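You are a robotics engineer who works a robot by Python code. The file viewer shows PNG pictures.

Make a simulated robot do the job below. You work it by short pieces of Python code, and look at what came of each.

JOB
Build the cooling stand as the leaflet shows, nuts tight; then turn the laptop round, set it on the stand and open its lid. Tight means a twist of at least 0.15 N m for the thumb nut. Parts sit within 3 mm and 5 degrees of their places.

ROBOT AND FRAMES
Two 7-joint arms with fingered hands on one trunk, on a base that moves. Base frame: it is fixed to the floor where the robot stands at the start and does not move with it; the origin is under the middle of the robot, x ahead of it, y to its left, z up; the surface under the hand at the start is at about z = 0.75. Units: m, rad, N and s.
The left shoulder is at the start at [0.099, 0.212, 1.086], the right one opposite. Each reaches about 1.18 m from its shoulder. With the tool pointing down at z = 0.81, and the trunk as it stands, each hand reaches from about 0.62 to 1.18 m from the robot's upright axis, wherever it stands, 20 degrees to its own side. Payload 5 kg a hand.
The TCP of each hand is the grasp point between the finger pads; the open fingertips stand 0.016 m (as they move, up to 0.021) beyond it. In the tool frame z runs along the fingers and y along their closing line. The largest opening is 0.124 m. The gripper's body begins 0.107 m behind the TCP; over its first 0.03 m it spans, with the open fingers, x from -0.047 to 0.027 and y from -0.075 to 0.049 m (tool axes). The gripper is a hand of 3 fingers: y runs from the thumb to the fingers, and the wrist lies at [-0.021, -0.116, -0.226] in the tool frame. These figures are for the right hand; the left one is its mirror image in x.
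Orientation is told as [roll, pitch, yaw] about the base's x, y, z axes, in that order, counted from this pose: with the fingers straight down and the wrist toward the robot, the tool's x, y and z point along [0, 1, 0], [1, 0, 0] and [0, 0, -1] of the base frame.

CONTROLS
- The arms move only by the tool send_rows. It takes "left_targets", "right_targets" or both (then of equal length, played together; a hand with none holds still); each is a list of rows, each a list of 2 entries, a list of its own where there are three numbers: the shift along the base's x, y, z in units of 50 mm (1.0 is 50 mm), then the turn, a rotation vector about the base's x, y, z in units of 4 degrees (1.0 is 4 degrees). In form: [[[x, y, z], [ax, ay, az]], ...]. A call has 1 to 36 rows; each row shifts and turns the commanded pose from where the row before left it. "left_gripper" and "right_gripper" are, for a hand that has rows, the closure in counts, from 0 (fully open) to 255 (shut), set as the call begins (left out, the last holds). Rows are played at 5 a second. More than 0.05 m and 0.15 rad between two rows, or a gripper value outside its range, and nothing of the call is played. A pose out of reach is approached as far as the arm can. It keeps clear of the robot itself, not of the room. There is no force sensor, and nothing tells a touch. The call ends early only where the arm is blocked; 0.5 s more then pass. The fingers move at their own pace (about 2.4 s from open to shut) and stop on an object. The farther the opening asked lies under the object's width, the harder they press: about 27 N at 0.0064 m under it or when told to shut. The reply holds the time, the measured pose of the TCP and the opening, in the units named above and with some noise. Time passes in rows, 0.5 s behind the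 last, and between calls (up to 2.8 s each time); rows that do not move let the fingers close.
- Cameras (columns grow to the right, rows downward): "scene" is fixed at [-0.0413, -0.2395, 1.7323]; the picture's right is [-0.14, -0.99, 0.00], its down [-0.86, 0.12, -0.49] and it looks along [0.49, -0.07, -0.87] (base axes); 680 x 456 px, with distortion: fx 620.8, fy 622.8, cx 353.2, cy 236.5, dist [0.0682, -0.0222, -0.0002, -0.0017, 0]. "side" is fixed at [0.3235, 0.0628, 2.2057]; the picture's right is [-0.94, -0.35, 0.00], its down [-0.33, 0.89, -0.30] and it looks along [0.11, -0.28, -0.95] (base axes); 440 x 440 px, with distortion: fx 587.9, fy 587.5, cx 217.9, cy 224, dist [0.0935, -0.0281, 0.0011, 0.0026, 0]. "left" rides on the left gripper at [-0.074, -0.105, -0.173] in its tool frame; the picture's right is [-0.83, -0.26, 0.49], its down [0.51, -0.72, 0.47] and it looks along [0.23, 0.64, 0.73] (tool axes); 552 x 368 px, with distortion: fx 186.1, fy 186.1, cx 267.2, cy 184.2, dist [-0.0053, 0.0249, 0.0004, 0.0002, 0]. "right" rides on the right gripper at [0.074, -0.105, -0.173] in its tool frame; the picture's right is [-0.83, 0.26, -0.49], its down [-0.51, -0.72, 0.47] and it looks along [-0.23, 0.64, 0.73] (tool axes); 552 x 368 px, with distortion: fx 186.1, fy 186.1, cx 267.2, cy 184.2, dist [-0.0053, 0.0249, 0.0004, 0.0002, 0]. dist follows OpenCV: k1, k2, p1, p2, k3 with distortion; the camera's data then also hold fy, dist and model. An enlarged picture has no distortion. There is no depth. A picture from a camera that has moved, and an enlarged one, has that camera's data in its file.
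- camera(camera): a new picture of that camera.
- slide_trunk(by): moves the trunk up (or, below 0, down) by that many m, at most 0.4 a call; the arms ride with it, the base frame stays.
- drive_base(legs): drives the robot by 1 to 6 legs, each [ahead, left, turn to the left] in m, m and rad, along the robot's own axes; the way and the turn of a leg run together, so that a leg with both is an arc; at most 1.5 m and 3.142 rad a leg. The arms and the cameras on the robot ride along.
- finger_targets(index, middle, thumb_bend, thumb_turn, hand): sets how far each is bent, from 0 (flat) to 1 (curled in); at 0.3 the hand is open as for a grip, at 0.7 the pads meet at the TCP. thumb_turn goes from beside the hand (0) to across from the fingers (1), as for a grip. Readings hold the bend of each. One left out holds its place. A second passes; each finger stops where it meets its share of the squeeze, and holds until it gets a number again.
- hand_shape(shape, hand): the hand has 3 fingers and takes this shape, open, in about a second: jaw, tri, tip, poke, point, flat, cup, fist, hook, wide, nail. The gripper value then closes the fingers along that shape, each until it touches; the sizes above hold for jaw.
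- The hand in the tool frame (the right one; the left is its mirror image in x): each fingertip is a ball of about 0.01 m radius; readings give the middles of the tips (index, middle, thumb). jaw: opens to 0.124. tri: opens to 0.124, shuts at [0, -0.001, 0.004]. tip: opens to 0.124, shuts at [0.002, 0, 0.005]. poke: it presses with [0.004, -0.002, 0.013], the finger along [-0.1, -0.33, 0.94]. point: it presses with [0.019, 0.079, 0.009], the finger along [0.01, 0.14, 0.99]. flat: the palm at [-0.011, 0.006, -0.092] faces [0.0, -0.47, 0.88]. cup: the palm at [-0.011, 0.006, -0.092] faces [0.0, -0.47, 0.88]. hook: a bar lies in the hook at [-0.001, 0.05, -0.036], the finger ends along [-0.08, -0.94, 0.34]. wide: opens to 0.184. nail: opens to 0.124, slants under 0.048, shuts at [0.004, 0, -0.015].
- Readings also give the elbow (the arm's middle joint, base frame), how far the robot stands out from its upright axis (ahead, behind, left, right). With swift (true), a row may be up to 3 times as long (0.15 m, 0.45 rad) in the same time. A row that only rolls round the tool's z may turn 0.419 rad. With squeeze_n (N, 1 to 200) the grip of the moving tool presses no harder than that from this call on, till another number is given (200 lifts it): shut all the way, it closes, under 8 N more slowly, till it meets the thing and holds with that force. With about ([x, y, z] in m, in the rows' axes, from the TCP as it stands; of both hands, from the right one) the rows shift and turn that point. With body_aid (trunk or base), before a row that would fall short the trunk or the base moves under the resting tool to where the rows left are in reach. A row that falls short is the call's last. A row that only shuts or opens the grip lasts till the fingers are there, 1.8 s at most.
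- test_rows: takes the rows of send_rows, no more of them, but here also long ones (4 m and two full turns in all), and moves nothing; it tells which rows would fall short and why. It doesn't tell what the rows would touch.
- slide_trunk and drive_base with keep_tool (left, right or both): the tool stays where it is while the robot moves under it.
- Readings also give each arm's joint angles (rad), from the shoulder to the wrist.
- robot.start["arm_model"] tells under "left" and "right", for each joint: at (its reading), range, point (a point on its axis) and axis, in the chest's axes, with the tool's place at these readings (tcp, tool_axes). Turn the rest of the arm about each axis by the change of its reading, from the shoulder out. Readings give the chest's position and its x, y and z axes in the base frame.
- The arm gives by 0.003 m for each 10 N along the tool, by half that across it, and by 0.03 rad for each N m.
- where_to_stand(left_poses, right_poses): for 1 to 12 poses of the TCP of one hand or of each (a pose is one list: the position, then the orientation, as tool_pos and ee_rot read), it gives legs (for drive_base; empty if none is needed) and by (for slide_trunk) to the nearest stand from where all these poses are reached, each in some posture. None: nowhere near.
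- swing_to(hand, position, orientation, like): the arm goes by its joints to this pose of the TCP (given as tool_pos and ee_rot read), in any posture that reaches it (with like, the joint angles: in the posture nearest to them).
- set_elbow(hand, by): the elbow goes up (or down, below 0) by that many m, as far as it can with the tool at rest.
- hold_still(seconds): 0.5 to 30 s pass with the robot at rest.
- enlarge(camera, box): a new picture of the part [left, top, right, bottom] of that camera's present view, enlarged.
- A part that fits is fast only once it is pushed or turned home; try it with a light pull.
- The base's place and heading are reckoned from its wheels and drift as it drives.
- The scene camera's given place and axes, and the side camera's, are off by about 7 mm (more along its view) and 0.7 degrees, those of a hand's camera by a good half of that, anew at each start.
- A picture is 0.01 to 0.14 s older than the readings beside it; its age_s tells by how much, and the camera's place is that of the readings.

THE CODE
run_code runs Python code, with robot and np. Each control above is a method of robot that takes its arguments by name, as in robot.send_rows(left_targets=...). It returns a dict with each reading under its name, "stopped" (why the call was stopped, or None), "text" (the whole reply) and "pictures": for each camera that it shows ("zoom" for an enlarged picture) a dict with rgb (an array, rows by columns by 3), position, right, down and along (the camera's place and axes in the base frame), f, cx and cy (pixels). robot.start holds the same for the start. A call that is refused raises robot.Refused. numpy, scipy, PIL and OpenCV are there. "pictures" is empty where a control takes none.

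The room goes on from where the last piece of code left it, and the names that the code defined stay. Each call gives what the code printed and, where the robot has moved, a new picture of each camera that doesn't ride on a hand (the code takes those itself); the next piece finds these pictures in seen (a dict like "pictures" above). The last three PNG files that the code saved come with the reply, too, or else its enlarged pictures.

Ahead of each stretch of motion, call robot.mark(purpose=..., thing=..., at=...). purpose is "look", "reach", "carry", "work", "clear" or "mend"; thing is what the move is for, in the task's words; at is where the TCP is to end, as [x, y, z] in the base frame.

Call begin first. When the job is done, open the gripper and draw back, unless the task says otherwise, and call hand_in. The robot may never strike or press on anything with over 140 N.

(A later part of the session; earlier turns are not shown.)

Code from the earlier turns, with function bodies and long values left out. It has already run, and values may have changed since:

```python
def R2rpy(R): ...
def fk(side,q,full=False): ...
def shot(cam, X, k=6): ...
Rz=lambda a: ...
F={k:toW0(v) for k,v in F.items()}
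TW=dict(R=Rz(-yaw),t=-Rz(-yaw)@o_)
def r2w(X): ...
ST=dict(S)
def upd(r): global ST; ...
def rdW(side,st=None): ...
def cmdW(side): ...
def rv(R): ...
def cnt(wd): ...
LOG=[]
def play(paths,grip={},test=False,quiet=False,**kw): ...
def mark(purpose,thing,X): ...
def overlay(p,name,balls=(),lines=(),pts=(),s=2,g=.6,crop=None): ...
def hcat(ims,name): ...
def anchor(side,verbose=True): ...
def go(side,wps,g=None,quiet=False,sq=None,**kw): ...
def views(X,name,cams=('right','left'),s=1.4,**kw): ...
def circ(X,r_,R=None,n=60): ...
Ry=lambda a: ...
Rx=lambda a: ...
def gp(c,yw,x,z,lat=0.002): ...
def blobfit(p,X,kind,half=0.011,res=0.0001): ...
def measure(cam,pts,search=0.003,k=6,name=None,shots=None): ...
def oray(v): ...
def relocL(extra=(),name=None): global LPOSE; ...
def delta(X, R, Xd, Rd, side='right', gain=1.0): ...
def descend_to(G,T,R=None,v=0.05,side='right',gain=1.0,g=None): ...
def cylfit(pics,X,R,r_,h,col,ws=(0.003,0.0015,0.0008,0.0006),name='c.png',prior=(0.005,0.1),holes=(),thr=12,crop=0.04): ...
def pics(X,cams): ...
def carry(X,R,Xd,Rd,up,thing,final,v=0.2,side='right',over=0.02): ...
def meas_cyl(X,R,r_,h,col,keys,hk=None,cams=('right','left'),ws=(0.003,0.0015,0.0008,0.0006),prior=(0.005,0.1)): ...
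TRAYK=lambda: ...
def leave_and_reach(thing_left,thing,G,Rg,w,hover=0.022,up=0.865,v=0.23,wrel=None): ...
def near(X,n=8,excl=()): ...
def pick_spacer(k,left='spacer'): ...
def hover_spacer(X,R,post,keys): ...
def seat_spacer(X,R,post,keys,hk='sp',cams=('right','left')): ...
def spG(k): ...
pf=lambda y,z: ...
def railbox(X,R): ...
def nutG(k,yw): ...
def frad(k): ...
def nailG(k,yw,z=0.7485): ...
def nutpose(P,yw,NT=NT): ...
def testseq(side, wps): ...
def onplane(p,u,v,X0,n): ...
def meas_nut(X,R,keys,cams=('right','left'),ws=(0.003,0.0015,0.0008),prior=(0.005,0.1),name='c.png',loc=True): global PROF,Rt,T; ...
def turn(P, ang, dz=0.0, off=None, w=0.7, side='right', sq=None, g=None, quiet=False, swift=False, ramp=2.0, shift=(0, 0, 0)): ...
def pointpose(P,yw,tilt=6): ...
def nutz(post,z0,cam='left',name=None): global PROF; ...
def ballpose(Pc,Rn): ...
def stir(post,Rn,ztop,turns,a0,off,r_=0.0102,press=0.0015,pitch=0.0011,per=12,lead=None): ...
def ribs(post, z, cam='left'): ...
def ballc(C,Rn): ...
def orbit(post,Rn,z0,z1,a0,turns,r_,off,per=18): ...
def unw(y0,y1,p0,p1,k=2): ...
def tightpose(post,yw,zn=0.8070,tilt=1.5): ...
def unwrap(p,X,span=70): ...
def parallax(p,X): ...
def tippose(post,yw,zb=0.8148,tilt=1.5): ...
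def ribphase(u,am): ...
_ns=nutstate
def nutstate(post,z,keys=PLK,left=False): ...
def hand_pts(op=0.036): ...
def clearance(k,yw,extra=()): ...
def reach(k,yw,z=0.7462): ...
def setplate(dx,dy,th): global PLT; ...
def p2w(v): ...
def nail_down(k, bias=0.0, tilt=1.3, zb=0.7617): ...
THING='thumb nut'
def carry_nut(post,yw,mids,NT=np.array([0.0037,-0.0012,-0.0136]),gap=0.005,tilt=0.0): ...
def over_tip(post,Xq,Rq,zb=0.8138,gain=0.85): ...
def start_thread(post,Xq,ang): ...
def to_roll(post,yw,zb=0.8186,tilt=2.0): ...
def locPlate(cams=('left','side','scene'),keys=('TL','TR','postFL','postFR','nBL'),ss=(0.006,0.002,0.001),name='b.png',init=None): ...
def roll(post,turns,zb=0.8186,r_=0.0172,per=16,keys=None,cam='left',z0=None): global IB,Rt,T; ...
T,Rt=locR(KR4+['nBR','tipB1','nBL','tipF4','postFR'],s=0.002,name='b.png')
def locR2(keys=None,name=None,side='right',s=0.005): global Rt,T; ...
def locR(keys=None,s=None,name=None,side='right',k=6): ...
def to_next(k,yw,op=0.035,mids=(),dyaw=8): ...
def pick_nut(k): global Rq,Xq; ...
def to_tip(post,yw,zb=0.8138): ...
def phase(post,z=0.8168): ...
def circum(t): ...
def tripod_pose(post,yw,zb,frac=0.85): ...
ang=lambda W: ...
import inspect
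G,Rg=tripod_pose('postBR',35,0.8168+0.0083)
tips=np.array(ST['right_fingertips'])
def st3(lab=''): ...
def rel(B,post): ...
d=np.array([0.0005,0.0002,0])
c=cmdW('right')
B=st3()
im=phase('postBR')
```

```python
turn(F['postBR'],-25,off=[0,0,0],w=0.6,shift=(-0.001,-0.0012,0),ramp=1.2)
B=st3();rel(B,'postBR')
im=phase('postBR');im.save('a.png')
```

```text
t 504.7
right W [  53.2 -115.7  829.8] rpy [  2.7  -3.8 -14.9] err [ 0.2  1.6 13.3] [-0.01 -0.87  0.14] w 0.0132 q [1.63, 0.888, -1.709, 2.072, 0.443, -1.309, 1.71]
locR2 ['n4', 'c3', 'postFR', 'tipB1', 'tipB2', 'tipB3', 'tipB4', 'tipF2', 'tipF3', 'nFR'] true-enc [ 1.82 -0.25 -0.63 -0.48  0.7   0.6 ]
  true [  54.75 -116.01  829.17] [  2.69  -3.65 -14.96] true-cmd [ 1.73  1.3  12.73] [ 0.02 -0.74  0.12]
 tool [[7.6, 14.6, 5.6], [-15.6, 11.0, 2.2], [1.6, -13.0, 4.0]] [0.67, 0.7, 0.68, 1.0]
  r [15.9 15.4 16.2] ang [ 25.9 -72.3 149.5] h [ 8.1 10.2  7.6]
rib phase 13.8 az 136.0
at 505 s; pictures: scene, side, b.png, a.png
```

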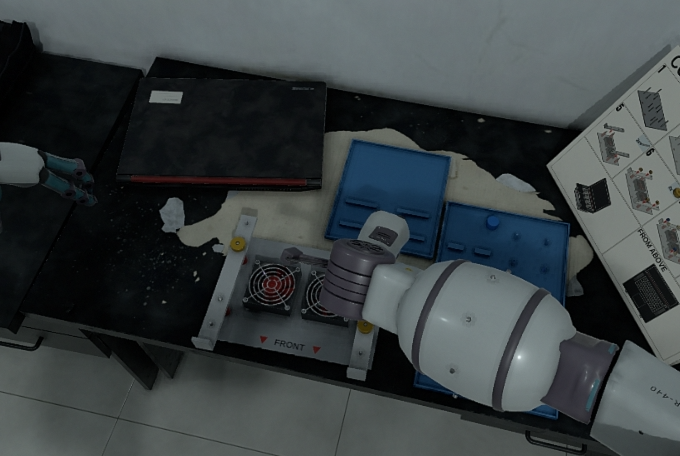

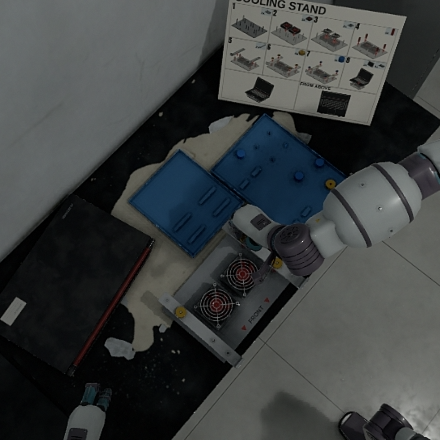

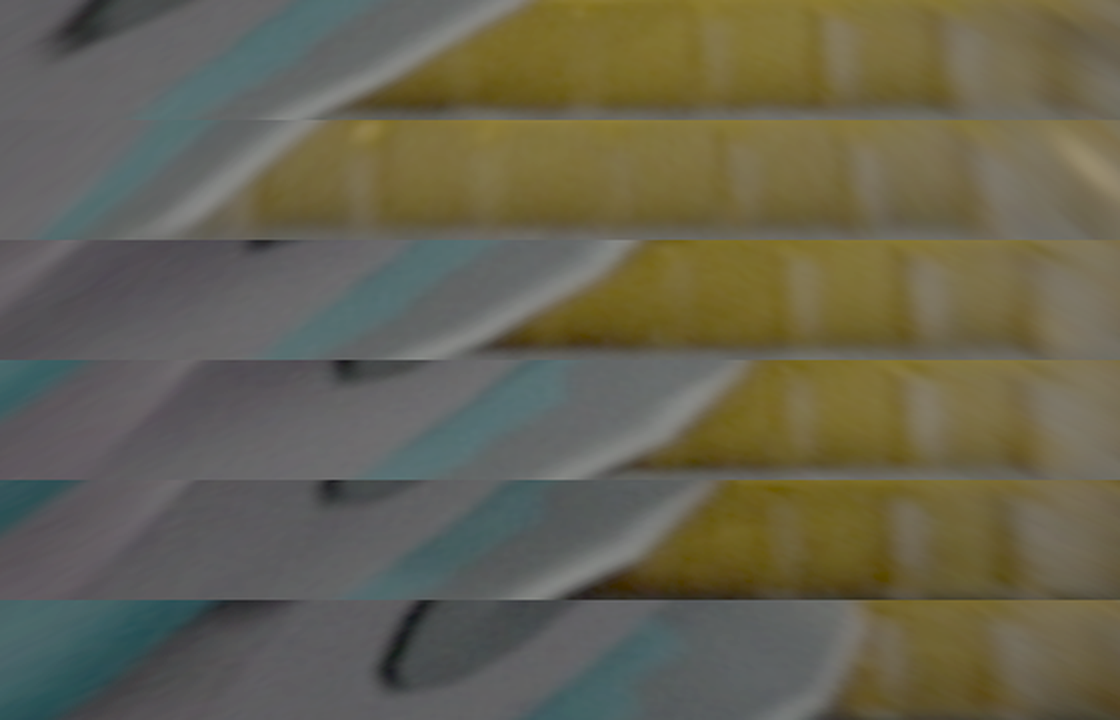

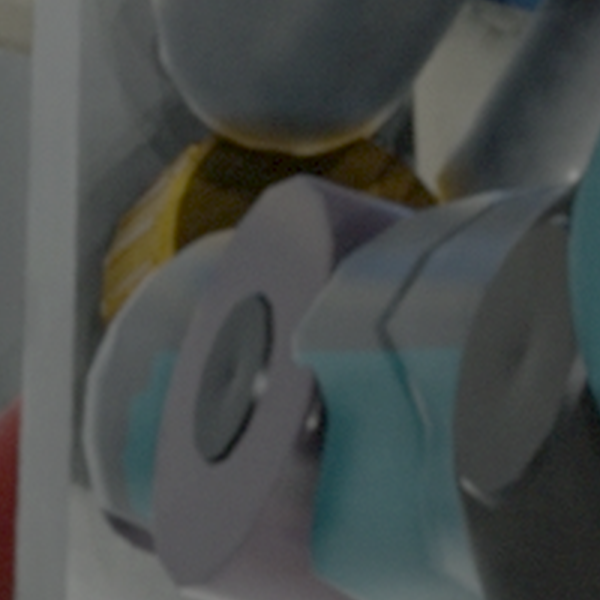

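```python
turn(F['postBR'],-37,off=[0,0,0],w=0.6,shift=(0,0,0),ramp=1.2)
B=st3();rel(B,'postBR')
im=phase('postBR');im.save('a.png')
```

```text
t 506.6
right W [  54.2 -114.7  829. ] rpy [  2.6  -3.4 -52.3] err [-0.8  0.7 12.5] [-0.26 -0.35 -0.23] w 0.0291 q [1.562, 0.705, -1.602, 1.958, 0.574, -1.808, 2.189]
locR2 ['n4', 'c1', 'c3', 'postBR', 'postFR', 'tipB2', 'tipB3', 'tipB4', 'tipF4', 'nBR', 'nFR'] true-enc [ 1.55 -0.3  -0.57 -1.29 -0.93  0.29]
  true [  55.84 -114.45  828.45] [  2.62  -3.41 -52.35] true-cmd [ 0.9   0.93 12.  ] [-0.28 -0.41 -0.28]
 tool [[8.0, 15.1, 5.4], [-14.7, 12.0, 0.4], [-0.1, -28.8, 6.5]] [0.67, 0.7, 0.7, 1.0]
  r [15.1 14.7 32.9] ang [  -9.  -111.1  123.6] h [ 7.5 11.3  3.4]
rib phase 4.4 az 98.9
at 507 s; pictures: scene, side, b.png, a.png
```

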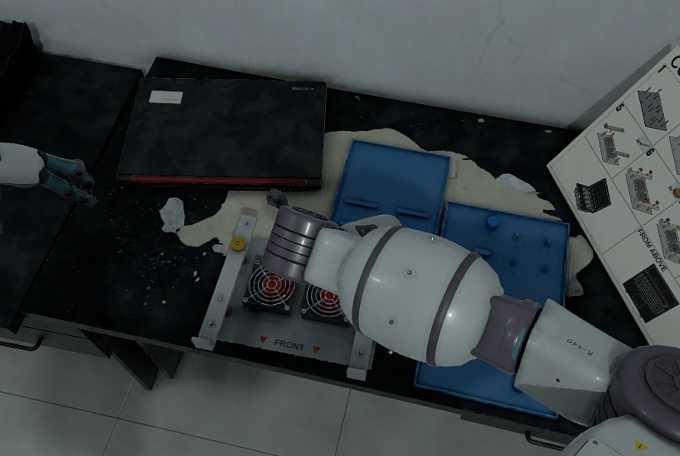

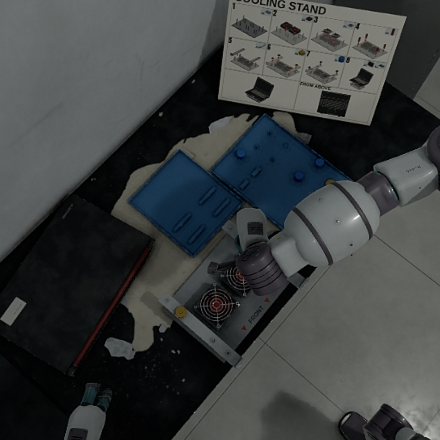

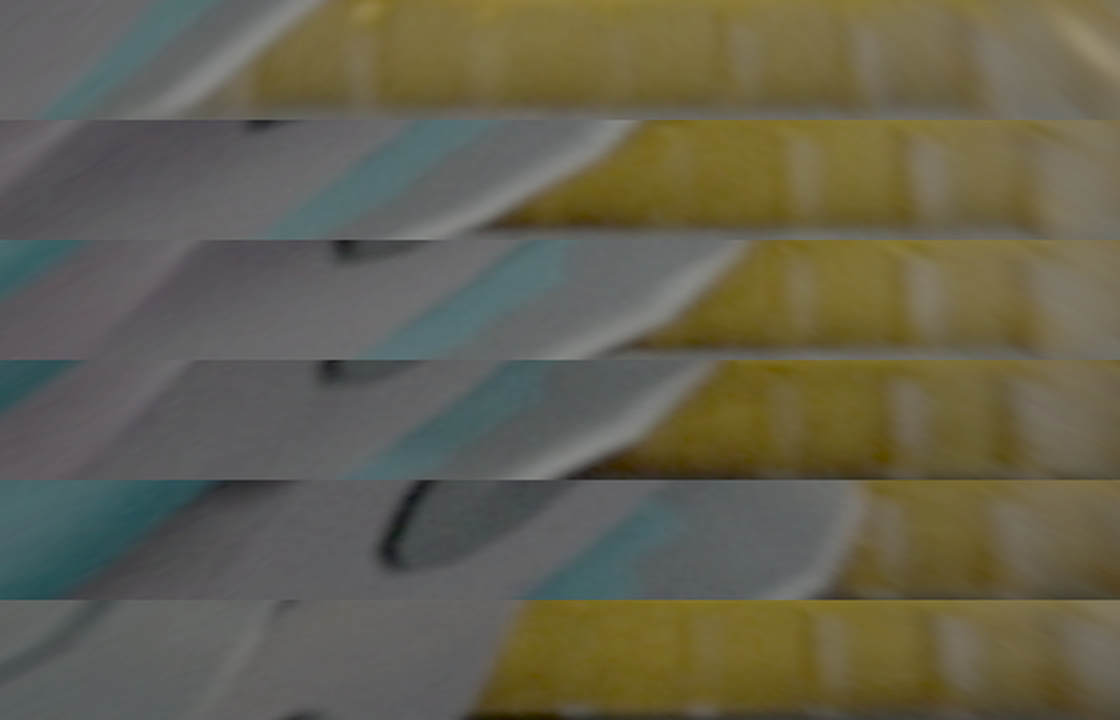

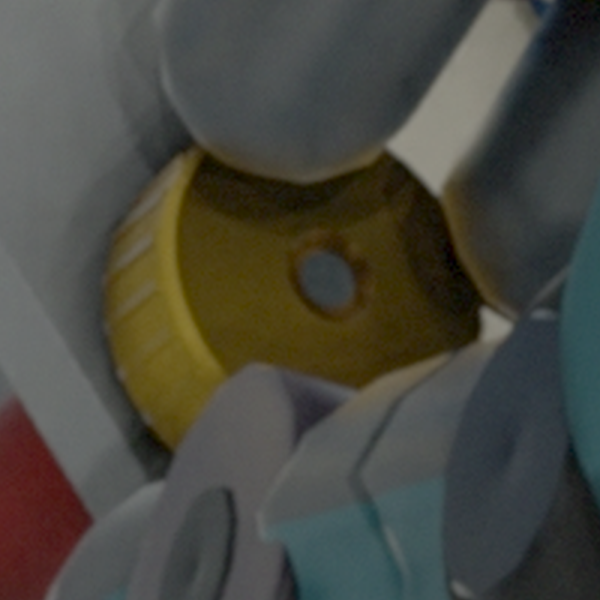

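```python
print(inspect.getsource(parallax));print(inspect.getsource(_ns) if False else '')
for i in range(3):
    X=np.r_[F['postBR'][:2],0.8167];p=shot('right',X-[0,0,0.004],6)
    zh,zt=parallax(p,X);print('hole %.2f tip %.2f above %.2f'%(zh*1000,zt*1000,(zh-zt)*1000))
for i in range(3):
    X=np.r_[F['postFR'][:2],0.8167];p=shot('right',X-[0,0,0.004],6)
    zh,zt=parallax(p,X);print('FR hole %.2f tip %.2f above %.2f'%(zh*1000,zt*1000,(zh-zt)*1000))
im1=overlay(p,None,s=4,crop=(X-[0,0,0.004],400),g=.55)
X=np.r_[F['postBR'][:2],0.8167];p=shot('right',X-[0,0,0.004],3)
im2=overlay(p,None,s=2,g=.55)
hcat([im1,im2],'a.png')
```

```text
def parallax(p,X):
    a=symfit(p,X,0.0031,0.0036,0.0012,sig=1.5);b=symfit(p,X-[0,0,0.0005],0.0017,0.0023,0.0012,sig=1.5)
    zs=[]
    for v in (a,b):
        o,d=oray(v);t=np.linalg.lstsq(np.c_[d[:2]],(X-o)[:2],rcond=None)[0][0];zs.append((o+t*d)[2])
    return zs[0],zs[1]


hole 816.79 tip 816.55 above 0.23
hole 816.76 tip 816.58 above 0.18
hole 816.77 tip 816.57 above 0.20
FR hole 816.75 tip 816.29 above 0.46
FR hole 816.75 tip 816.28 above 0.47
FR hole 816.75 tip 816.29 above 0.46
at 507 s; pictures: a.png
```

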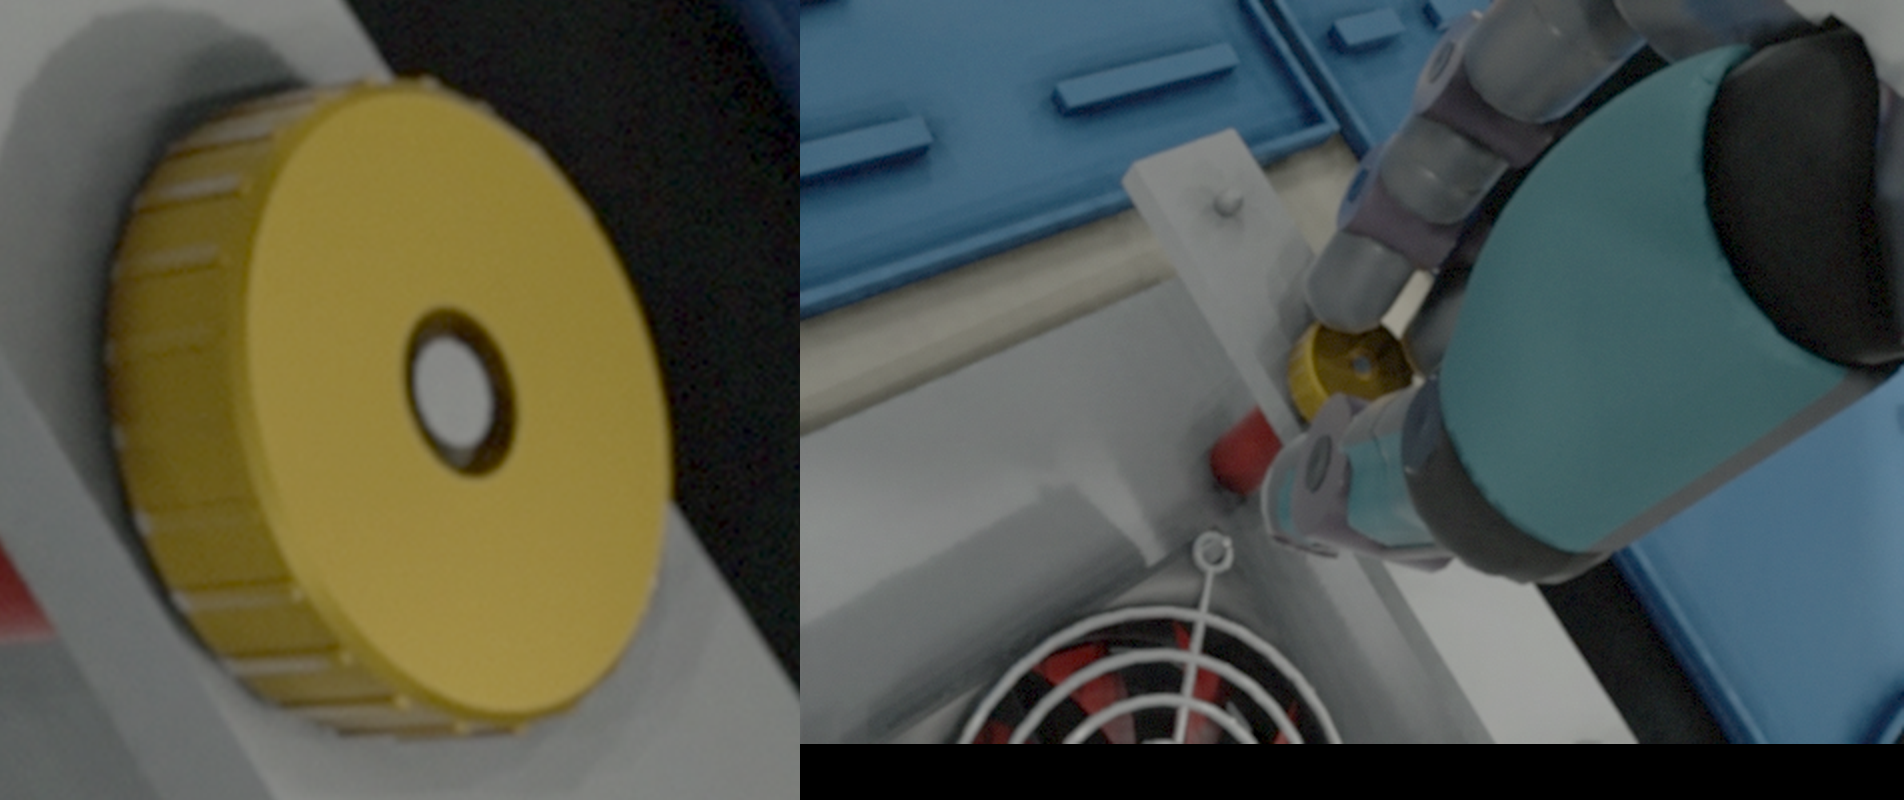

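```python
for C_,S_ in LOG[:-39]:
    if S_['time_s']<205: continue
    Tt,Rr=rdW('right',S_);cc=(r2w(C_['right'][0]),TW['R']@C_['right'][1])
    tp=(np.array(S_['right_fingertips'])*1000).round(1)
    print(S_['time_s'],(cc[0]*1000).round(0),'yaw %.0f'%np.degrees(R2rpy(cc[1]))[2],'e',((Tt-cc[0])*1000).round(1),'%.2f'%np.degrees(rv(Rr@cc[1].T))[2],tp[0].tolist(),tp[2].tolist())
```

```text
205.2 [-27.  69. 811.] yaw 10 e [-2.8 -0.9  2.7] -0.03 [18.1, 78.2, -0.6] [23.2, 38.1, -32.0]
209.3 [-27.  71. 810.] yaw 10 e [-1.2 -1.1  2.7] -0.37 [18.8, 73.6, 1.3] [23.2, 38.1, -32.0]
215.4 [-25.  71. 811.] yaw 10 e [-1.6 -1.5  3.7] -0.26 [16.5, 73.8, 1.7] [23.2, 38.1, -32.0]
221.5 [-25.  71. 811.] yaw 10 e [-1.4 -1.1  4.1] -0.20 [16.5, 73.8, 1.7] [23.2, 38.1, -32.0]
228.4 [-25.  72. 810.] yaw 10 e [-1.3 -2.1  4.7] -0.43 [17.3, 76.4, 0.3] [23.2, 38.1, -32.0]
229.3 [-15.  70. 844.] yaw 10 e [-2.6 -0.3  3.1] 0.26 [18.5, 77.8, -0.4] [23.2, 38.1, -32.0]
235.4 [ 48. 123. 816.] yaw -170 e [-1.5  0.3  4.2] -0.00 [4.3, 27.2, -15.0] [3.4, -28.4, -16.6]
237.5 [ 50. 124. 804.] yaw 157 e [-3.   1.1  0.1] 0.30 [4.3, 27.2, -15.0] [3.4, -28.4, -16.6]
239.4 [ 51. 124. 804.] yaw 157 e [-2.2  0.9  1. ] 0.24 [4.9, 17.7, -14.7] [3.0, -20.9, -16.6]
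242.4 [ 54. 121. 803.] yaw 87 e [-1.9  0.5  4.1] 0.17 [4.9, 17.7, -14.7] [1.7, -20.4, -17.4]
245.5 [ 52. 116. 800.] yaw 7 e [-1.   0.4  4.3] 0.01 [4.9, 17.7, -14.7] [3.1, -21.8, -17.4]
247.0 [ 52. 116. 800.] yaw 7 e [-3.2  1.4  2. ] 0.01 [4.6, 29.0, -15.3] [2.8, -27.8, -17.7]
249.0 [ 51. 119. 840.] yaw 45 e [-4.3 -0.2 -0.4] 0.28 [4.0, 28.1, -13.3] [2.8, -27.8, -17.7]
252.8 [ 52. 121. 836.] yaw 122 e [-3.7 -1.7  1.4] 0.40 [0.6, 28.3, 5.3] [0.4, -29.1, 3.7]
253.6 [ 51. 121. 820.] yaw 116 e [-0.  -0.1  0.8] -0.35 [0.6, 28.3, 5.3] [0.4, -29.1, 3.7]
255.1 [ 51. 121. 820.] yaw 116 e [-0.3  0.3  0.8] -0.35 [1.3, 18.5, 5.7] [-0.3, -21.9, 3.5]
256.4 [ 51. 120. 820.] yaw 104 e [-0.4  0.5  1. ] -0.15 [2.9, 17.3, 5.3] [-1.4, -21.6, 3.1]
257.8 [ 51. 120. 820.] yaw 92 e [-0.8  0.5  0.4] 0.04 [3.7, 17.7, 5.3] [-1.2, -19.6, 2.7]
259.5 [ 51. 120. 820.] yaw 92 e [-0.8  0.5  0.5] -0.07 [1.2, 26.6, 5.0] [0.3, -29.4, 3.5]
261.4 [ 51. 120. 820.] yaw 92 e [-2.2  0.8  0.3] -0.25 [3.2, 16.2, 5.1] [-0.4, -20.5, 3.0]
263.0 [ 51. 120. 820.] yaw 58 e [-1.6  3.1  1.4] 0.12 [2.5, 11.6, 3.1] [-3.0, -17.9, 3.1]
264.6 [ 51. 120. 820.] yaw 58 e [-1.2  0.6  0. ] -0.11 [1.8, 27.5, 5.3] [0.3, -29.3, 4.0]
265.6 [ 54. 108. 856.] yaw 52 e [-1.8  0.2  0.8] -0.08 [1.0, 27.7, 5.0] [0.3, -29.3, 4.0]
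273.4 [ 112. -400.  770.] yaw -75 e [-0.7  0.6  1.2] -0.27 [3.9, 25.6, -15.0] [3.7, -27.8, -17.2]
274.5 [ 112. -401.  746.] yaw -75 e [-3.4  0.2  1.8] -0.05 [3.9, 25.6, -15.0] [3.7, -27.8, -17.2]
276.2 [ 112. -401.  745.] yaw -75 e [-2.1 -1.2  2.2] 0.13 [5.1, 20.2, -14.5] [3.5, -21.6, -17.3]
280.5 [  52. -124.  818.] yaw 12 e [-2.9  0.2 -0.6] 0.22 [4.6, 17.9, -15.1] [4.2, -22.2, -17.8]
281.7 [  53. -125.  812.] yaw 12 e [-2.4 -1.  -1.1] 0.22 [4.6, 17.9, -15.1] [4.2, -22.2, -17.8]
282.4 [  53. -125.  808.] yaw 12 e [-3.3  0.4  2.6] 0.40 [4.6, 17.9, -15.1] [3.4, -20.1, -17.0]
285.8 [  46. -120.  807.] yaw -98 e [-3.5  0.3  2.8] 0.05 [4.6, 17.9, -15.1] [1.9, -21.2, -16.7]
287.3 [  46. -120.  807.] yaw -98 e [-3.7 -0.3  1.3] 0.04 [4.1, 25.7, -14.6] [3.2, -28.0, -17.5]
290.8 [  52. -124.  807.] yaw 12 e [-1.2  0.1  1.7] 0.26 [4.1, 25.7, -14.6] [3.4, -27.0, -16.7]
292.4 [  51. -124.  805.] yaw 12 e [-1.1 -1.1  0.9] 0.15 [4.7, 19.0, -14.8] [3.0, -22.1, -16.4]
295.6 [  45. -121.  804.] yaw -88 e [-2.1 -0.7  1.4] 0.11 [4.8, 18.2, -14.2] [3.5, -20.9, -16.9]
297.9 [  45. -121.  832.] yaw -88 e [-2.   0.2  0. ] 0.12 [4.3, 27.4, -14.5] [2.0, -27.6, -16.8]
300.4 [ 12. -95. 822.] yaw -45 e [-0.9 -0.3  2.2] -0.19 [0.9, 66.3, 5.1] [-0.1, -72.0, 1.7]
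305.6 [ -5. -59. 821.] yaw -45 e [-4.4  2.   0.8] -0.48 [1.7, 67.9, 4.4] [-0.1, -72.0, 1.7]
310.9 [ 10. -89. 821.] yaw -45 e [-2.  -0.1  0.8] 0.15 [1.2, 70.6, 3.6] [-0.1, -72.0, 1.7]
316.2 [ -2. -55. 820.] yaw -45 e [-3.6  0.1  0. ] 0.27 [1.1, 64.9, 4.9] [-0.1, -72.0, 1.7]
321.6 [ 10. -87. 820.] yaw -45 e [-3.7 -1.4  1.6] 0.15 [0.3, 71.7, 2.9] [-0.1, -72.0, 1.7]
326.9 [ -1. -54. 820.] yaw -45 e [-2.4  0.2 -0.2] 0.15 [-0.2, 64.2, 5.5] [-0.1, -72.0, 1.7]
332.2 [  9. -87. 820.] yaw -45 e [-3.8 -2.2  0.2] 0.15 [-0.2, 71.1, 2.4] [-0.1, -72.0, 1.7]
336.0 [  55. -119.  820.] yaw -68 e [-2.1 -0.7  0.4] 0.18 [0.1, 55.0, 4.4] [0.0, -29.9, 2.5]
338.7 [  55. -119.  820.] yaw -68 e [-2.5 -1.   0.8] 0.18 [2.9, 17.9, 4.9] [0.3, -21.5, 3.7]
339.6 [  55. -119.  820.] yaw -80 e [-2.4 -0.8  0.5] 0.38 [1.8, 17.8, 4.4] [-2.4, -21.3, 3.2]
340.9 [  55. -118.  818.] yaw -108 e [-2.5 -1.7  1.1] 0.53 [2.6, 17.4, 5.2] [-4.8, -18.6, 2.2]
342.4 [  55. -118.  818.] yaw -108 e [-2.1 -0.7 -0.4] 0.36 [0.4, 28.2, 5.3] [-0.9, -29.0, 2.5]
at 507 s; pictures: none, as the robot has not moved
```

```python
c=cmdW('right');print((c[0]*1000).round(1))
mark('clear',THING,[c[0][0],c[0][1],0.843])
play({'right':[(np.r_[c[0][:2],z],c[1]) for z in (0.824,0.833,0.840,0.843)]})
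B=st3();rel(B,'postBR')
for k in ('postBR','postFR'):
  for i in range(2):
    X=np.r_[F[k][:2],0.8167];p=shot('right',X-[0,0,0.004],6)
    zh,zt=parallax(p,X);print(k,'hole %.2f tip %.2f above %.2f'%(zh*1000,zt*1000,(zh-zt)*1000))
im=phase('postBR');im.save('a.png')
```

```text
[  54.9 -115.4  816.4]
t 508.1
right W [  52.7 -115.7  844.3] rpy [  2.5  -3.1 -52.2] err [-2.2 -0.3  1.3] [-0.11 -0.16 -0.17] w 0.0144 q [1.571, 0.714, -1.58, 1.981, 0.593, -1.829, 2.176]
locR2 ['n4', 'c3', 'postFR', 'tipB2', 'tipB3', 'tipB4', 'tipF4', 'nFR'] true-enc [ 2.14 -0.1   0.21 -0.24  0.48 -0.92]
  true [  55.29 -115.28  843.05] [  2.4   -3.06 -52.38] true-cmd [0.34 0.1  0.05] [-0.15 -0.02 -0.32]
 tool [[7.5, 14.2, 5.1], [-14.9, 13.9, 4.7], [2.0, -13.7, 3.8]] [0.67, 0.67, 0.67, 1.0]
  r [13.6 16.9 17.9] ang [ -11.8 -105.7  117. ] h [22.2 21.7 21.8]
postBR hole 816.72 tip 817.62 above -0.90
postBR hole 816.86 tip 817.61 above -0.75
postFR hole 816.83 tip 816.29 above 0.54
postFR hole 816.84 tip 816.29 above 0.56
rib phase 4.6 az 98.7
at 508 s; pictures: scene, side, b.png, a.png
```

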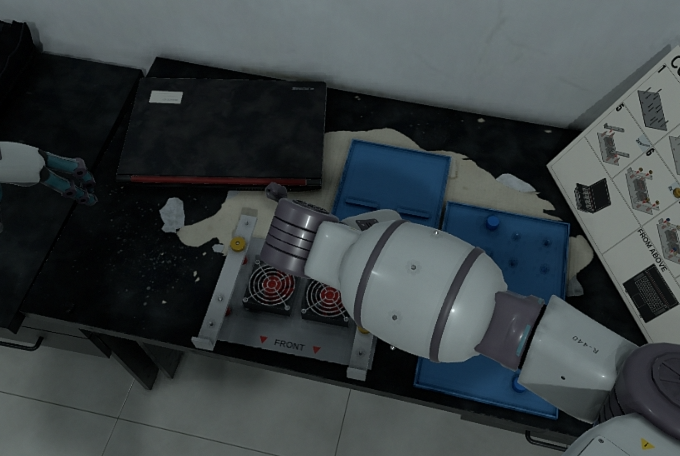

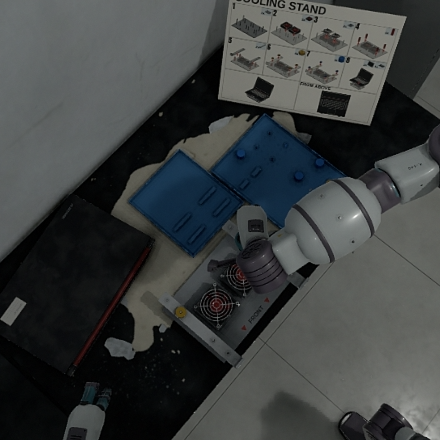

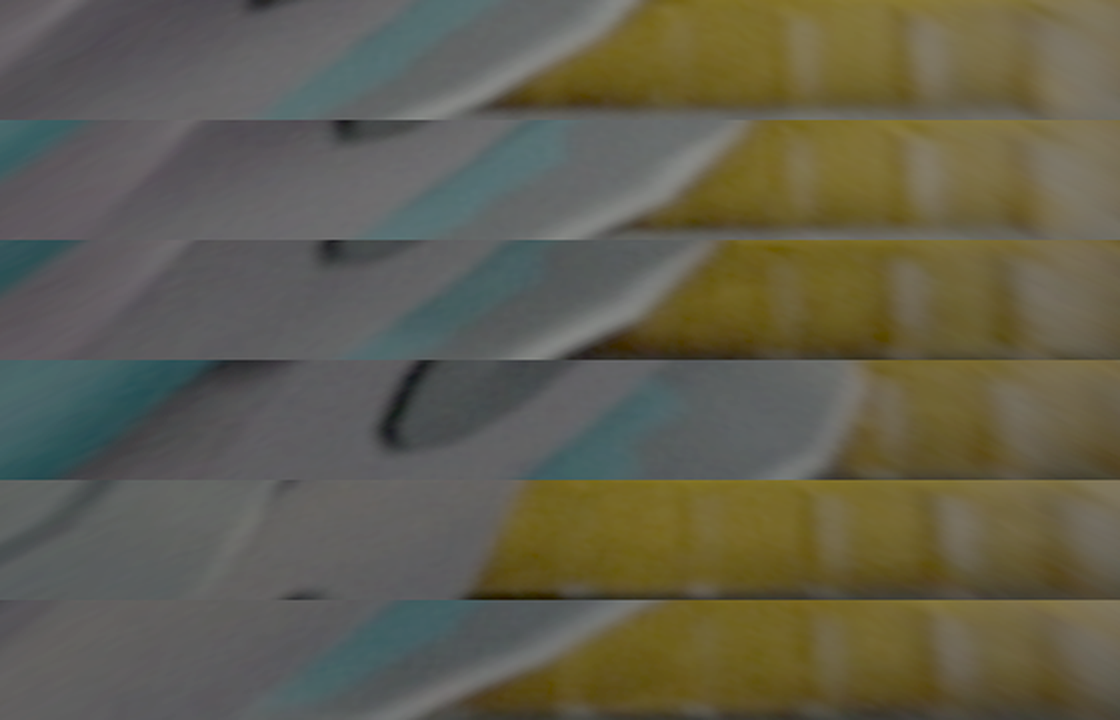

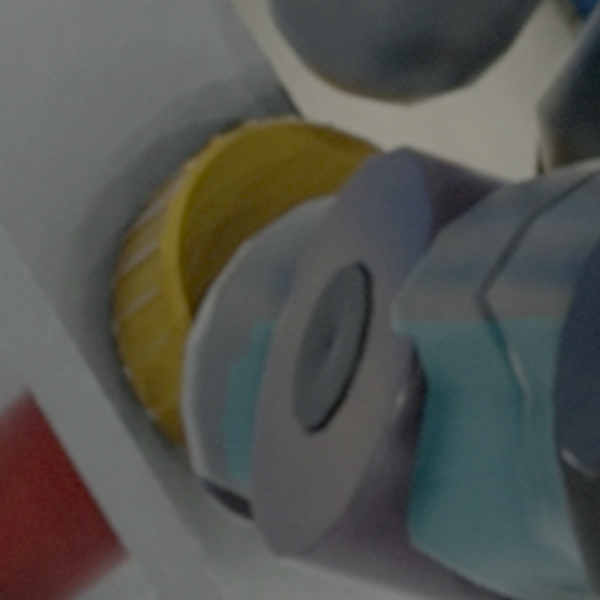

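```python
r=upd(robot.hand_shape(shape='nail',hand='right'))
locR2();ims=[]
for k in ('postBR','postFR'):
  for i in range(3):
    X=np.r_[F[k][:2],0.8167];p=shot('right',X-[0,0,0.004],6)
    zh,zt=parallax(p,X);print(k,'hole %.2f tip %.2f above %.2f'%(zh*1000,zt*1000,(zh-zt)*1000))
  ims.append(phase(k))
hcat(ims,'a.png')
```

```text
locR2 ['c2', 'c4', 'postBR', 'postFR', 'tipB2', 'tipB3', 'tipF4', 'nBR', 'nFR'] true-enc [ 2.1  -0.05 -0.42 -1.99  2.23 -0.45]
  true [  55.13 -115.15  842.03] [  2.23  -3.07 -52.35] true-cmd [ 0.19  0.22 -0.97] [-0.25  0.11 -0.29]
postBR hole 816.96 tip 816.36 above 0.60
postBR hole 816.97 tip 816.35 above 0.62
postBR hole 816.97 tip 816.36 above 0.61
rib phase 4.4 az 98.6
postFR hole 816.81 tip 816.25 above 0.56
postFR hole 816.82 tip 816.26 above 0.55
postFR hole 816.81 tip 816.25 above 0.56
rib phase 13.3 az 61.0
at 519 s; pictures: scene, side, b.png, a.png
```

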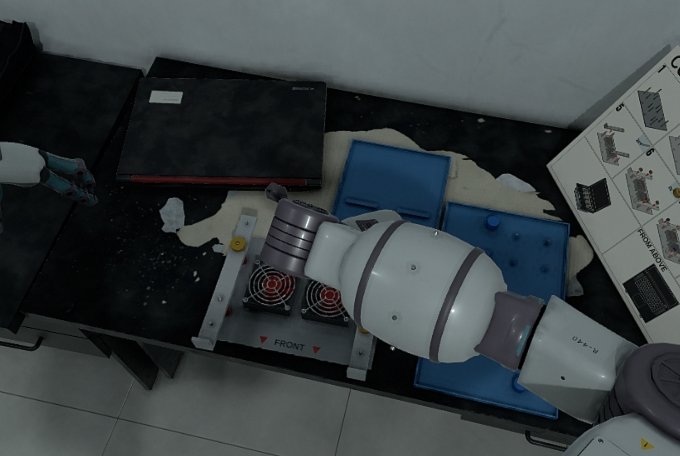

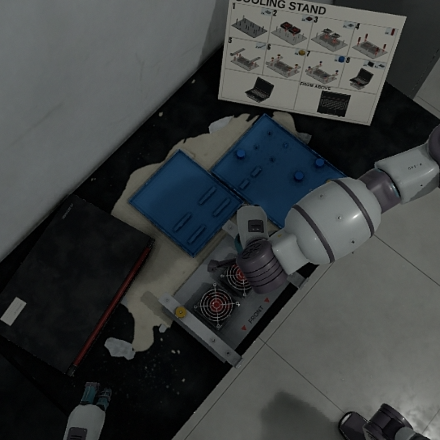

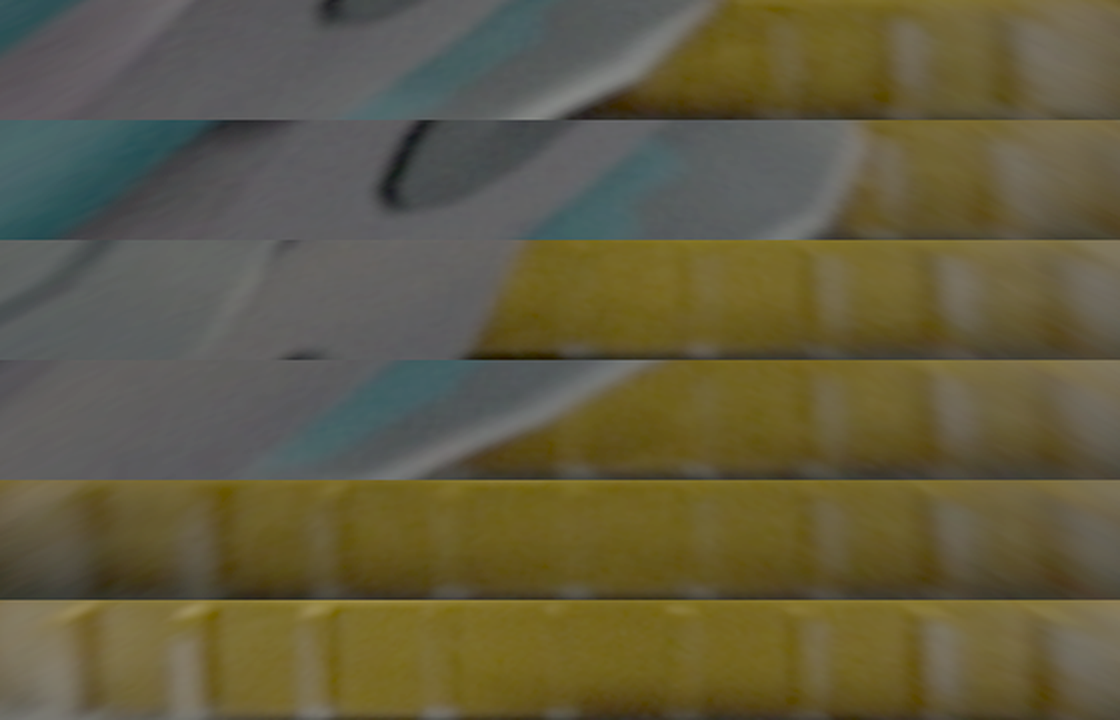

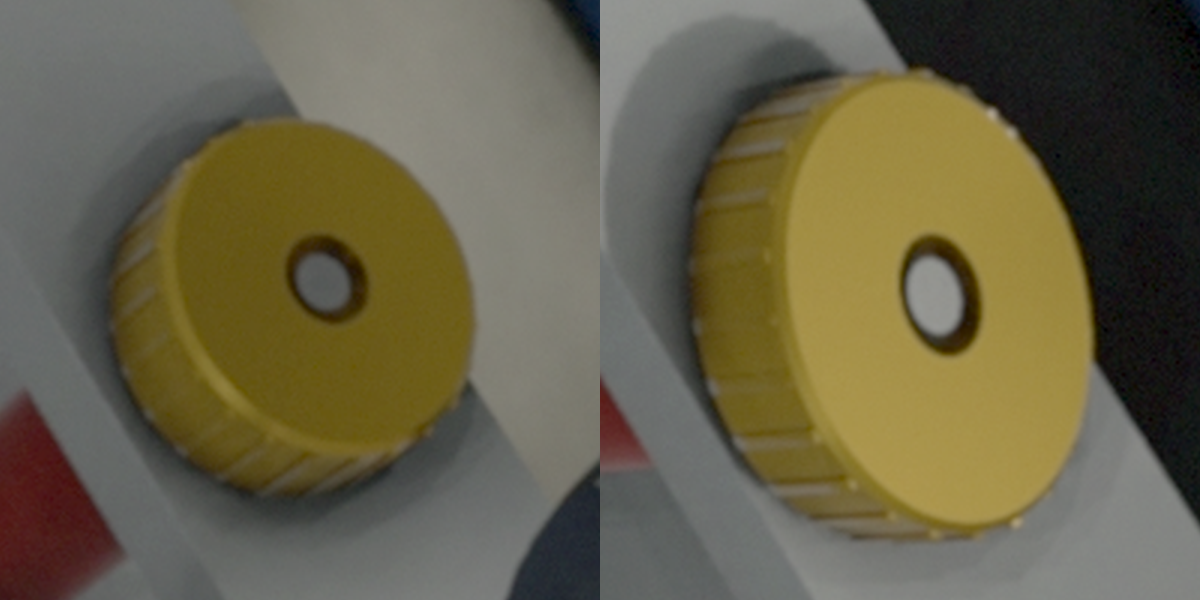

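```python
am=robot.start['arm_model']['right']
print(am.keys() if hasattr(am,'keys') else type(am))
tcp=np.array(am['tcp']);Ax=np.array(am['tool_axes'])
print(tcp,Ax)
J=[v for k,v in am.items() if k not in('tcp','tool_axes')]
print(J)
```

```text
dict_keys(['at', 'range', 'point', 'axis', 'slides', 'tcp', 'tool_axes'])
[ 0.2924 -0.6003  0.1519] [[-0.0001  1.      0.0001]
 [ 0.8074  0.0001  0.59  ]
 [ 0.59    0.0001 -0.8074]]
[[0.20769, 1.10951, 1.33064, 2.17904, 1.5125, -1.8696, 0.16493], [[-1.15192, 2.96706], [-0.40143, 2.56563], [-2.56563, 2.56563], [0.03491, 2.51327], [-2.86234, 2.86234], [-2.00713, 2.00713], [-3.00197, 3.00197]], [[0.02, -0.128, 0.0], [0.02, -0.2117, 0.0], [0.0332, -0.3403, -0.0625], [0.0658, -0.6557, -0.1761], [0.0684, -0.6688, -0.0309], [0.0658, -0.6217, 0.2657], [0.1185, -0.6216, 0.2498]], [[0.0, -1.0, 0.0], [-0.9785, 0.0, -0.2063], [0.0918, -0.8955, -0.4356], [-0.9943, -0.1059, 0.0081], [-0.0086, 0.1568, 0.9876], [0.0477, -0.9864, 0.1571], [0.9571, 0.0001, -0.2897]], [False, False, False, False, False, False, False]]
at 519 s; pictures: none, as the robot has not moved
```

```python
print([k for k in ST.keys()])
def fkB(S_,side='right'):
    Tc,Rc,pts,axs=fk(side,S_[side+'_joint angles'],True)
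    key=[k for k in S_ if 'chest' in k];return Tc,Rc,pts,axs,{k:S_[k] for k in key}
print(fkB(ST)[4])
```

```text
['stopped', 'text', 'time_s', 'left_tool_pos', 'left_ee_rot', 'left_grip_width', 'left_shape', 'left_bend', 'left_fingertips', 'left_joint angles', 'left_elbow', 'right_tool_pos', 'right_ee_rot', 'right_grip_width', 'right_shape', 'right_bend', 'right_fingertips', 'right_joint angles', 'right_elbow', 'trunk travel left (down, up)', 'robot x, y, heading', 'stands out', 'chest position', 'chest axes']
{'chest position': [-0.1174, 0.0446, 1.2908], 'chest axes': [[0.863, -0.3205, -0.3905], [0.3481, 0.9375, 0.0], [0.366, -0.1359, 0.9206]]}
at 519 s; pictures: none, as the robot has not moved
```

```python
def fkW(S_):
    Tc,Rc,pts,axs=fk('right',S_['right_joint angles'],True)
    C_=np.array(S_['chest axes']).T;p=np.array(S_['chest position'])
    return r2w(p+C_@Tc),TW['R']@C_@Rc,np.array([r2w(p+C_@q) for q in pts]),axs@C_.T@TW['R'].T
for C_,S_ in LOG[-22:]:
    Tt,Rr=rdW('right',S_);cc=(r2w(C_['right'][0]),TW['R']@C_['right'][1])
    Tf,Rf,pts,axs=fkW(S_)
    print(S_['time_s'],'rd-cmd',((Tt-cc[0])*1000).round(1),np.degrees(rv(Rr@cc[1].T)).round(2),'fk-rd',((Tf-Tt)*1000).round(1),np.degrees(rv(Rf@Rr.T)).round(2),S_['chest position'],S_['chest axes'][2],'ax7',axs[6].round(2))
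```

```text
460.7 rd-cmd [-0.1  0.2  2.3] [0.24 0.29 2.89] fk-rd [-1.3  1.3 -1.6] [0.04 0.06 0.07] [-0.1165, 0.0451, 1.2893] [0.3702, -0.1374, 0.9187] ax7 [-0.23  0.59 -0.78]
461.9 rd-cmd [-0.7 -0.1  0.3] [-0.22 -0.11  0.1 ] fk-rd [ 0.9 -1.4  0.2] [ 0.02 -0.21 -0.02] [-0.1168, 0.0434, 1.2904] [0.3676, -0.1365, 0.9199] ax7 [-0.18  0.59 -0.79]
463.8 rd-cmd [-1.8  1.2 10. ] [-0.31 -0.2   0.27] fk-rd [ 1.  -1.7  0.3] [ 0.01 -0.18 -0.15] [-0.1185, 0.0443, 1.292] [0.3661, -0.1355, 0.9206] ax7 [-0.18  0.59 -0.79]
465.4 rd-cmd [-3.2  0.2  1.1] [-0.15 -0.15  0.1 ] fk-rd [ 1.6 -0.7 -1.1] [-0.   -0.04  0.03] [-0.116, 0.0431, 1.2903] [0.3677, -0.1366, 0.9199] ax7 [-0.18  0.59 -0.78]
467.1 rd-cmd [-1.6 -1.4  2.6] [-0.11 -0.26  0.1 ] fk-rd [ 0.7  0.5 -0.3] [-0.1   0.05  0.02] [-0.1164, 0.0434, 1.2903] [0.3674, -0.1364, 0.92] ax7 [-0.18  0.59 -0.79]
468.2 rd-cmd [-2.2  0.3  4.4] [-0.05  0.    0.02] fk-rd [-0.3  0.2 -0.3] [-0.02 -0.02  0.07] [-0.1181, 0.0448, 1.2913] [0.3651, -0.1354, 0.9211] ax7 [-0.06  0.62 -0.78]
474.2 rd-cmd [-3.1 -1.8 -3.4] [-0.29  0.08  0.05] fk-rd [ 0.8 -1.3 -1.7] [-0.03 -0.02 -0.02] [-0.1154, 0.0427, 1.2874] [0.3722, -0.1384, 0.9178] ax7 [-0.11  0.59 -0.8 ]
475.4 rd-cmd [-3.5  3.  17.2] [-0.18 -0.54 -0.12] fk-rd [ 0.7 -0.7  0.1] [ 0.05 -0.1   0.11] [-0.1202, 0.0465, 1.2889] [0.3682, -0.1362, 0.9197] ax7 [-0.1   0.59 -0.8 ]
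477.4 rd-cmd [-2.7  6.8 16.5] [-0.39 -0.12  0.75] fk-rd [-1.1 -1.1 -0.4] [ 0.   -0.14  0.03] [-0.1194, 0.0465, 1.2914] [0.3656, -0.1343, 0.921] ax7 [ 0.46  0.39 -0.8 ]
479.3 rd-cmd [-1.3 -0.7  0.9] [-0.42  0.09  0.07] fk-rd [-0.6  0.8 -0.3] [ 0.01  0.02 -0.02] [-0.117, 0.0448, 1.2916] [0.3671, -0.1364, 0.9201] ax7 [ 0.46  0.38 -0.8 ]
483.9 rd-cmd [-3.4  1.3  1.1] [ 0.21 -0.11  0.02] fk-rd [ 1.2 -0.1  0.6] [ 0.11  0.15 -0.02] [-0.1159, 0.044, 1.2912] [0.3681, -0.1367, 0.9197] ax7 [ 0.16  0.59 -0.8 ]
490.3 rd-cmd [-3.4  1.3  1. ] [ 0.21 -0.11  0.02] fk-rd [ 1.3 -0.2  0.7] [0.09 0.08 0.07] [-0.1159, 0.044, 1.2912] [0.3681, -0.1367, 0.9197] ax7 [ 0.16  0.59 -0.8 ]
493.8 rd-cmd [-1.   1.4  5.2] [-0.11  0.19 -0.01] fk-rd [-0.2 -0.3 -0.7] [0.03 0.01 0.02] [-0.1168, 0.0452, 1.2916] [0.3669, -0.1358, 0.9203] ax7 [ 0.03  0.53 -0.85]
495.0 rd-cmd [-0.6  3.3 17.2] [0.04 0.09 0.05] fk-rd [-0.1  0.   1. ] [-0.09 -0.15 -0.  ] [-0.1202, 0.0469, 1.292] [0.365, -0.1345, 0.9212] ax7 [ 0.04  0.53 -0.85]
496.7 rd-cmd [-0.8  1.1 16.8] [-0.02  0.15  0.35] fk-rd [-0.4  0.7  0.2] [ 0.05  0.11 -0.02] [-0.1195, 0.0464, 1.2914] [0.3668, -0.1355, 0.9204] ax7 [ 0.36  0.38 -0.85]
498.0 rd-cmd [-0.7 -0.7  2.2] [-0.04  0.28  0.23] fk-rd [ 1.   0.6 -0.7] [-0.01 -0.06  0.01] [-0.1158, 0.0439, 1.2917] [0.3659, -0.1359, 0.9207] ax7 [ 0.36  0.38 -0.85]
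500.5 rd-cmd [-1.6 -0.3  0.6] [-0.05  0.1  -0.08] fk-rd [-0.9 -0.1  0.3] [-0.02  0.01  0.05] [-0.1166, 0.0443, 1.2903] [0.37, -0.1374, 0.9188] ax7 [ 0.51  0.39 -0.77]
502.0 rd-cmd [-0.8 -0.  15. ] [ 0.   -0.77  0.12] fk-rd [0.3 1.5 0.4] [0.01 0.01 0.01] [-0.119, 0.0458, 1.2917] [0.3659, -0.1357, 0.9207] ax7 [ 0.52  0.4  -0.76]
503.3 rd-cmd [ 0.5  2.8 15.5] [ 0.06 -1.01  0.33] fk-rd [-1.3  0.6  0.3] [ 0.07 -0.07  0.02] [-0.1191, 0.0467, 1.2918] [0.3656, -0.1348, 0.9209] ax7 [ 0.64  0.15 -0.75]
504.7 rd-cmd [ 0.2  1.6 13.3] [-0.01 -0.87  0.14] fk-rd [-0.4 -0.6  1.3] [-0.01  0.02  0.15] [-0.1183, 0.0452, 1.2918] [0.3666, -0.1358, 0.9204] ax7 [ 0.64 -0.13 -0.76]
506.6 rd-cmd [-0.8  0.7 12.5] [-0.26 -0.35 -0.23] fk-rd [ 0.8 -1.2 -0.6] [-0.09 -0.09 -0.04] [-0.1189, 0.0449, 1.2912] [0.3646, -0.1349, 0.9213] ax7 [ 0.43 -0.49 -0.76]
508.1 rd-cmd [-2.2 -0.3  1.3] [-0.11 -0.16 -0.17] fk-rd [ 0.5  0.3 -1.2] [0.   0.1  0.02] [-0.1175, 0.0446, 1.2908] [0.366, -0.1359, 0.9206] ax7 [ 0.42 -0.49 -0.76]
at 519 s; pictures: none, as the robot has not moved
```

```python
print([(y,clearance('n4',y)) for y in (0,10,20,30,40,50)])
anchor('right',False);c=cmdW('right')
k='n4';G,Rn=nailG(k,20,z=0.7462)
mark('reach',THING,G)
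go('right',[(c[0]+[-0.01,-0.06,0.012],Rz(np.radians(12))@c[1],0.03),([G[0],G[1]+0.008,0.845],Rn,0.04),(G+[0,0,0.026],Rn)],v=0.2,w=0.72,g=cnt(0.035),sq=20)
print(ST['right_fingertips'],ST['right_bend'])
locR2(name='b.png');tips=np.array(ST['right_fingertips']);print((T+tips@Rt.T)*1000)
views(F[k],'a.png',cams=('right',),k=4,s=1.6,balls=[(T+Rt@tips[i],0.009) for i in (0,2)])
```

```text
[(0, (np.float64(-0.008957297519310254), 'c4')), (10, (np.float64(0.00041052485857457494), 'c4')), (20, (np.float64(0.009591145790270006), 'c4')), (30, (np.float64(0.005620611553861912), 'rimR')), (40, (np.float64(-0.0005549786572776744), 'rimR')), (50, (np.float64(-0.00366664771047363), 'rimR'))]
t 522.7
right W [  -9.  -395.9  772.8] rpy [ 0.2 -0.  20. ] err [-3.7 -0.5  0.6] [0.22 0.04 0.01] w 0.0344 q [1.679, 1.395, -1.869, 1.871, 1.019, -0.41, 0.443]
[[0.0034, 0.027, -0.0146], [-0.0132, -0.0038, -0.0575], [0.0028, -0.0275, -0.016]] [0.7, 0.93, 0.5, 1.0]
locR2 ['n4', 'c1', 'c4'] true-enc [ 1.43 -0.17  0.36  0.65 -1.15 -1.76]
  true [  -6.19 -395.42  771.85] [ 0.19  0.05 20.05] true-cmd [-0.82  0.02 -0.35] [0.17 0.11 0.05]
[[  18.0327 -383.0135  786.4397]
 [  -5.1278 -409.2916  829.3077]
 [ -32.9563 -402.2649  787.8813]]
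at 523 s; pictures: scene, side, b.png, a.png
```

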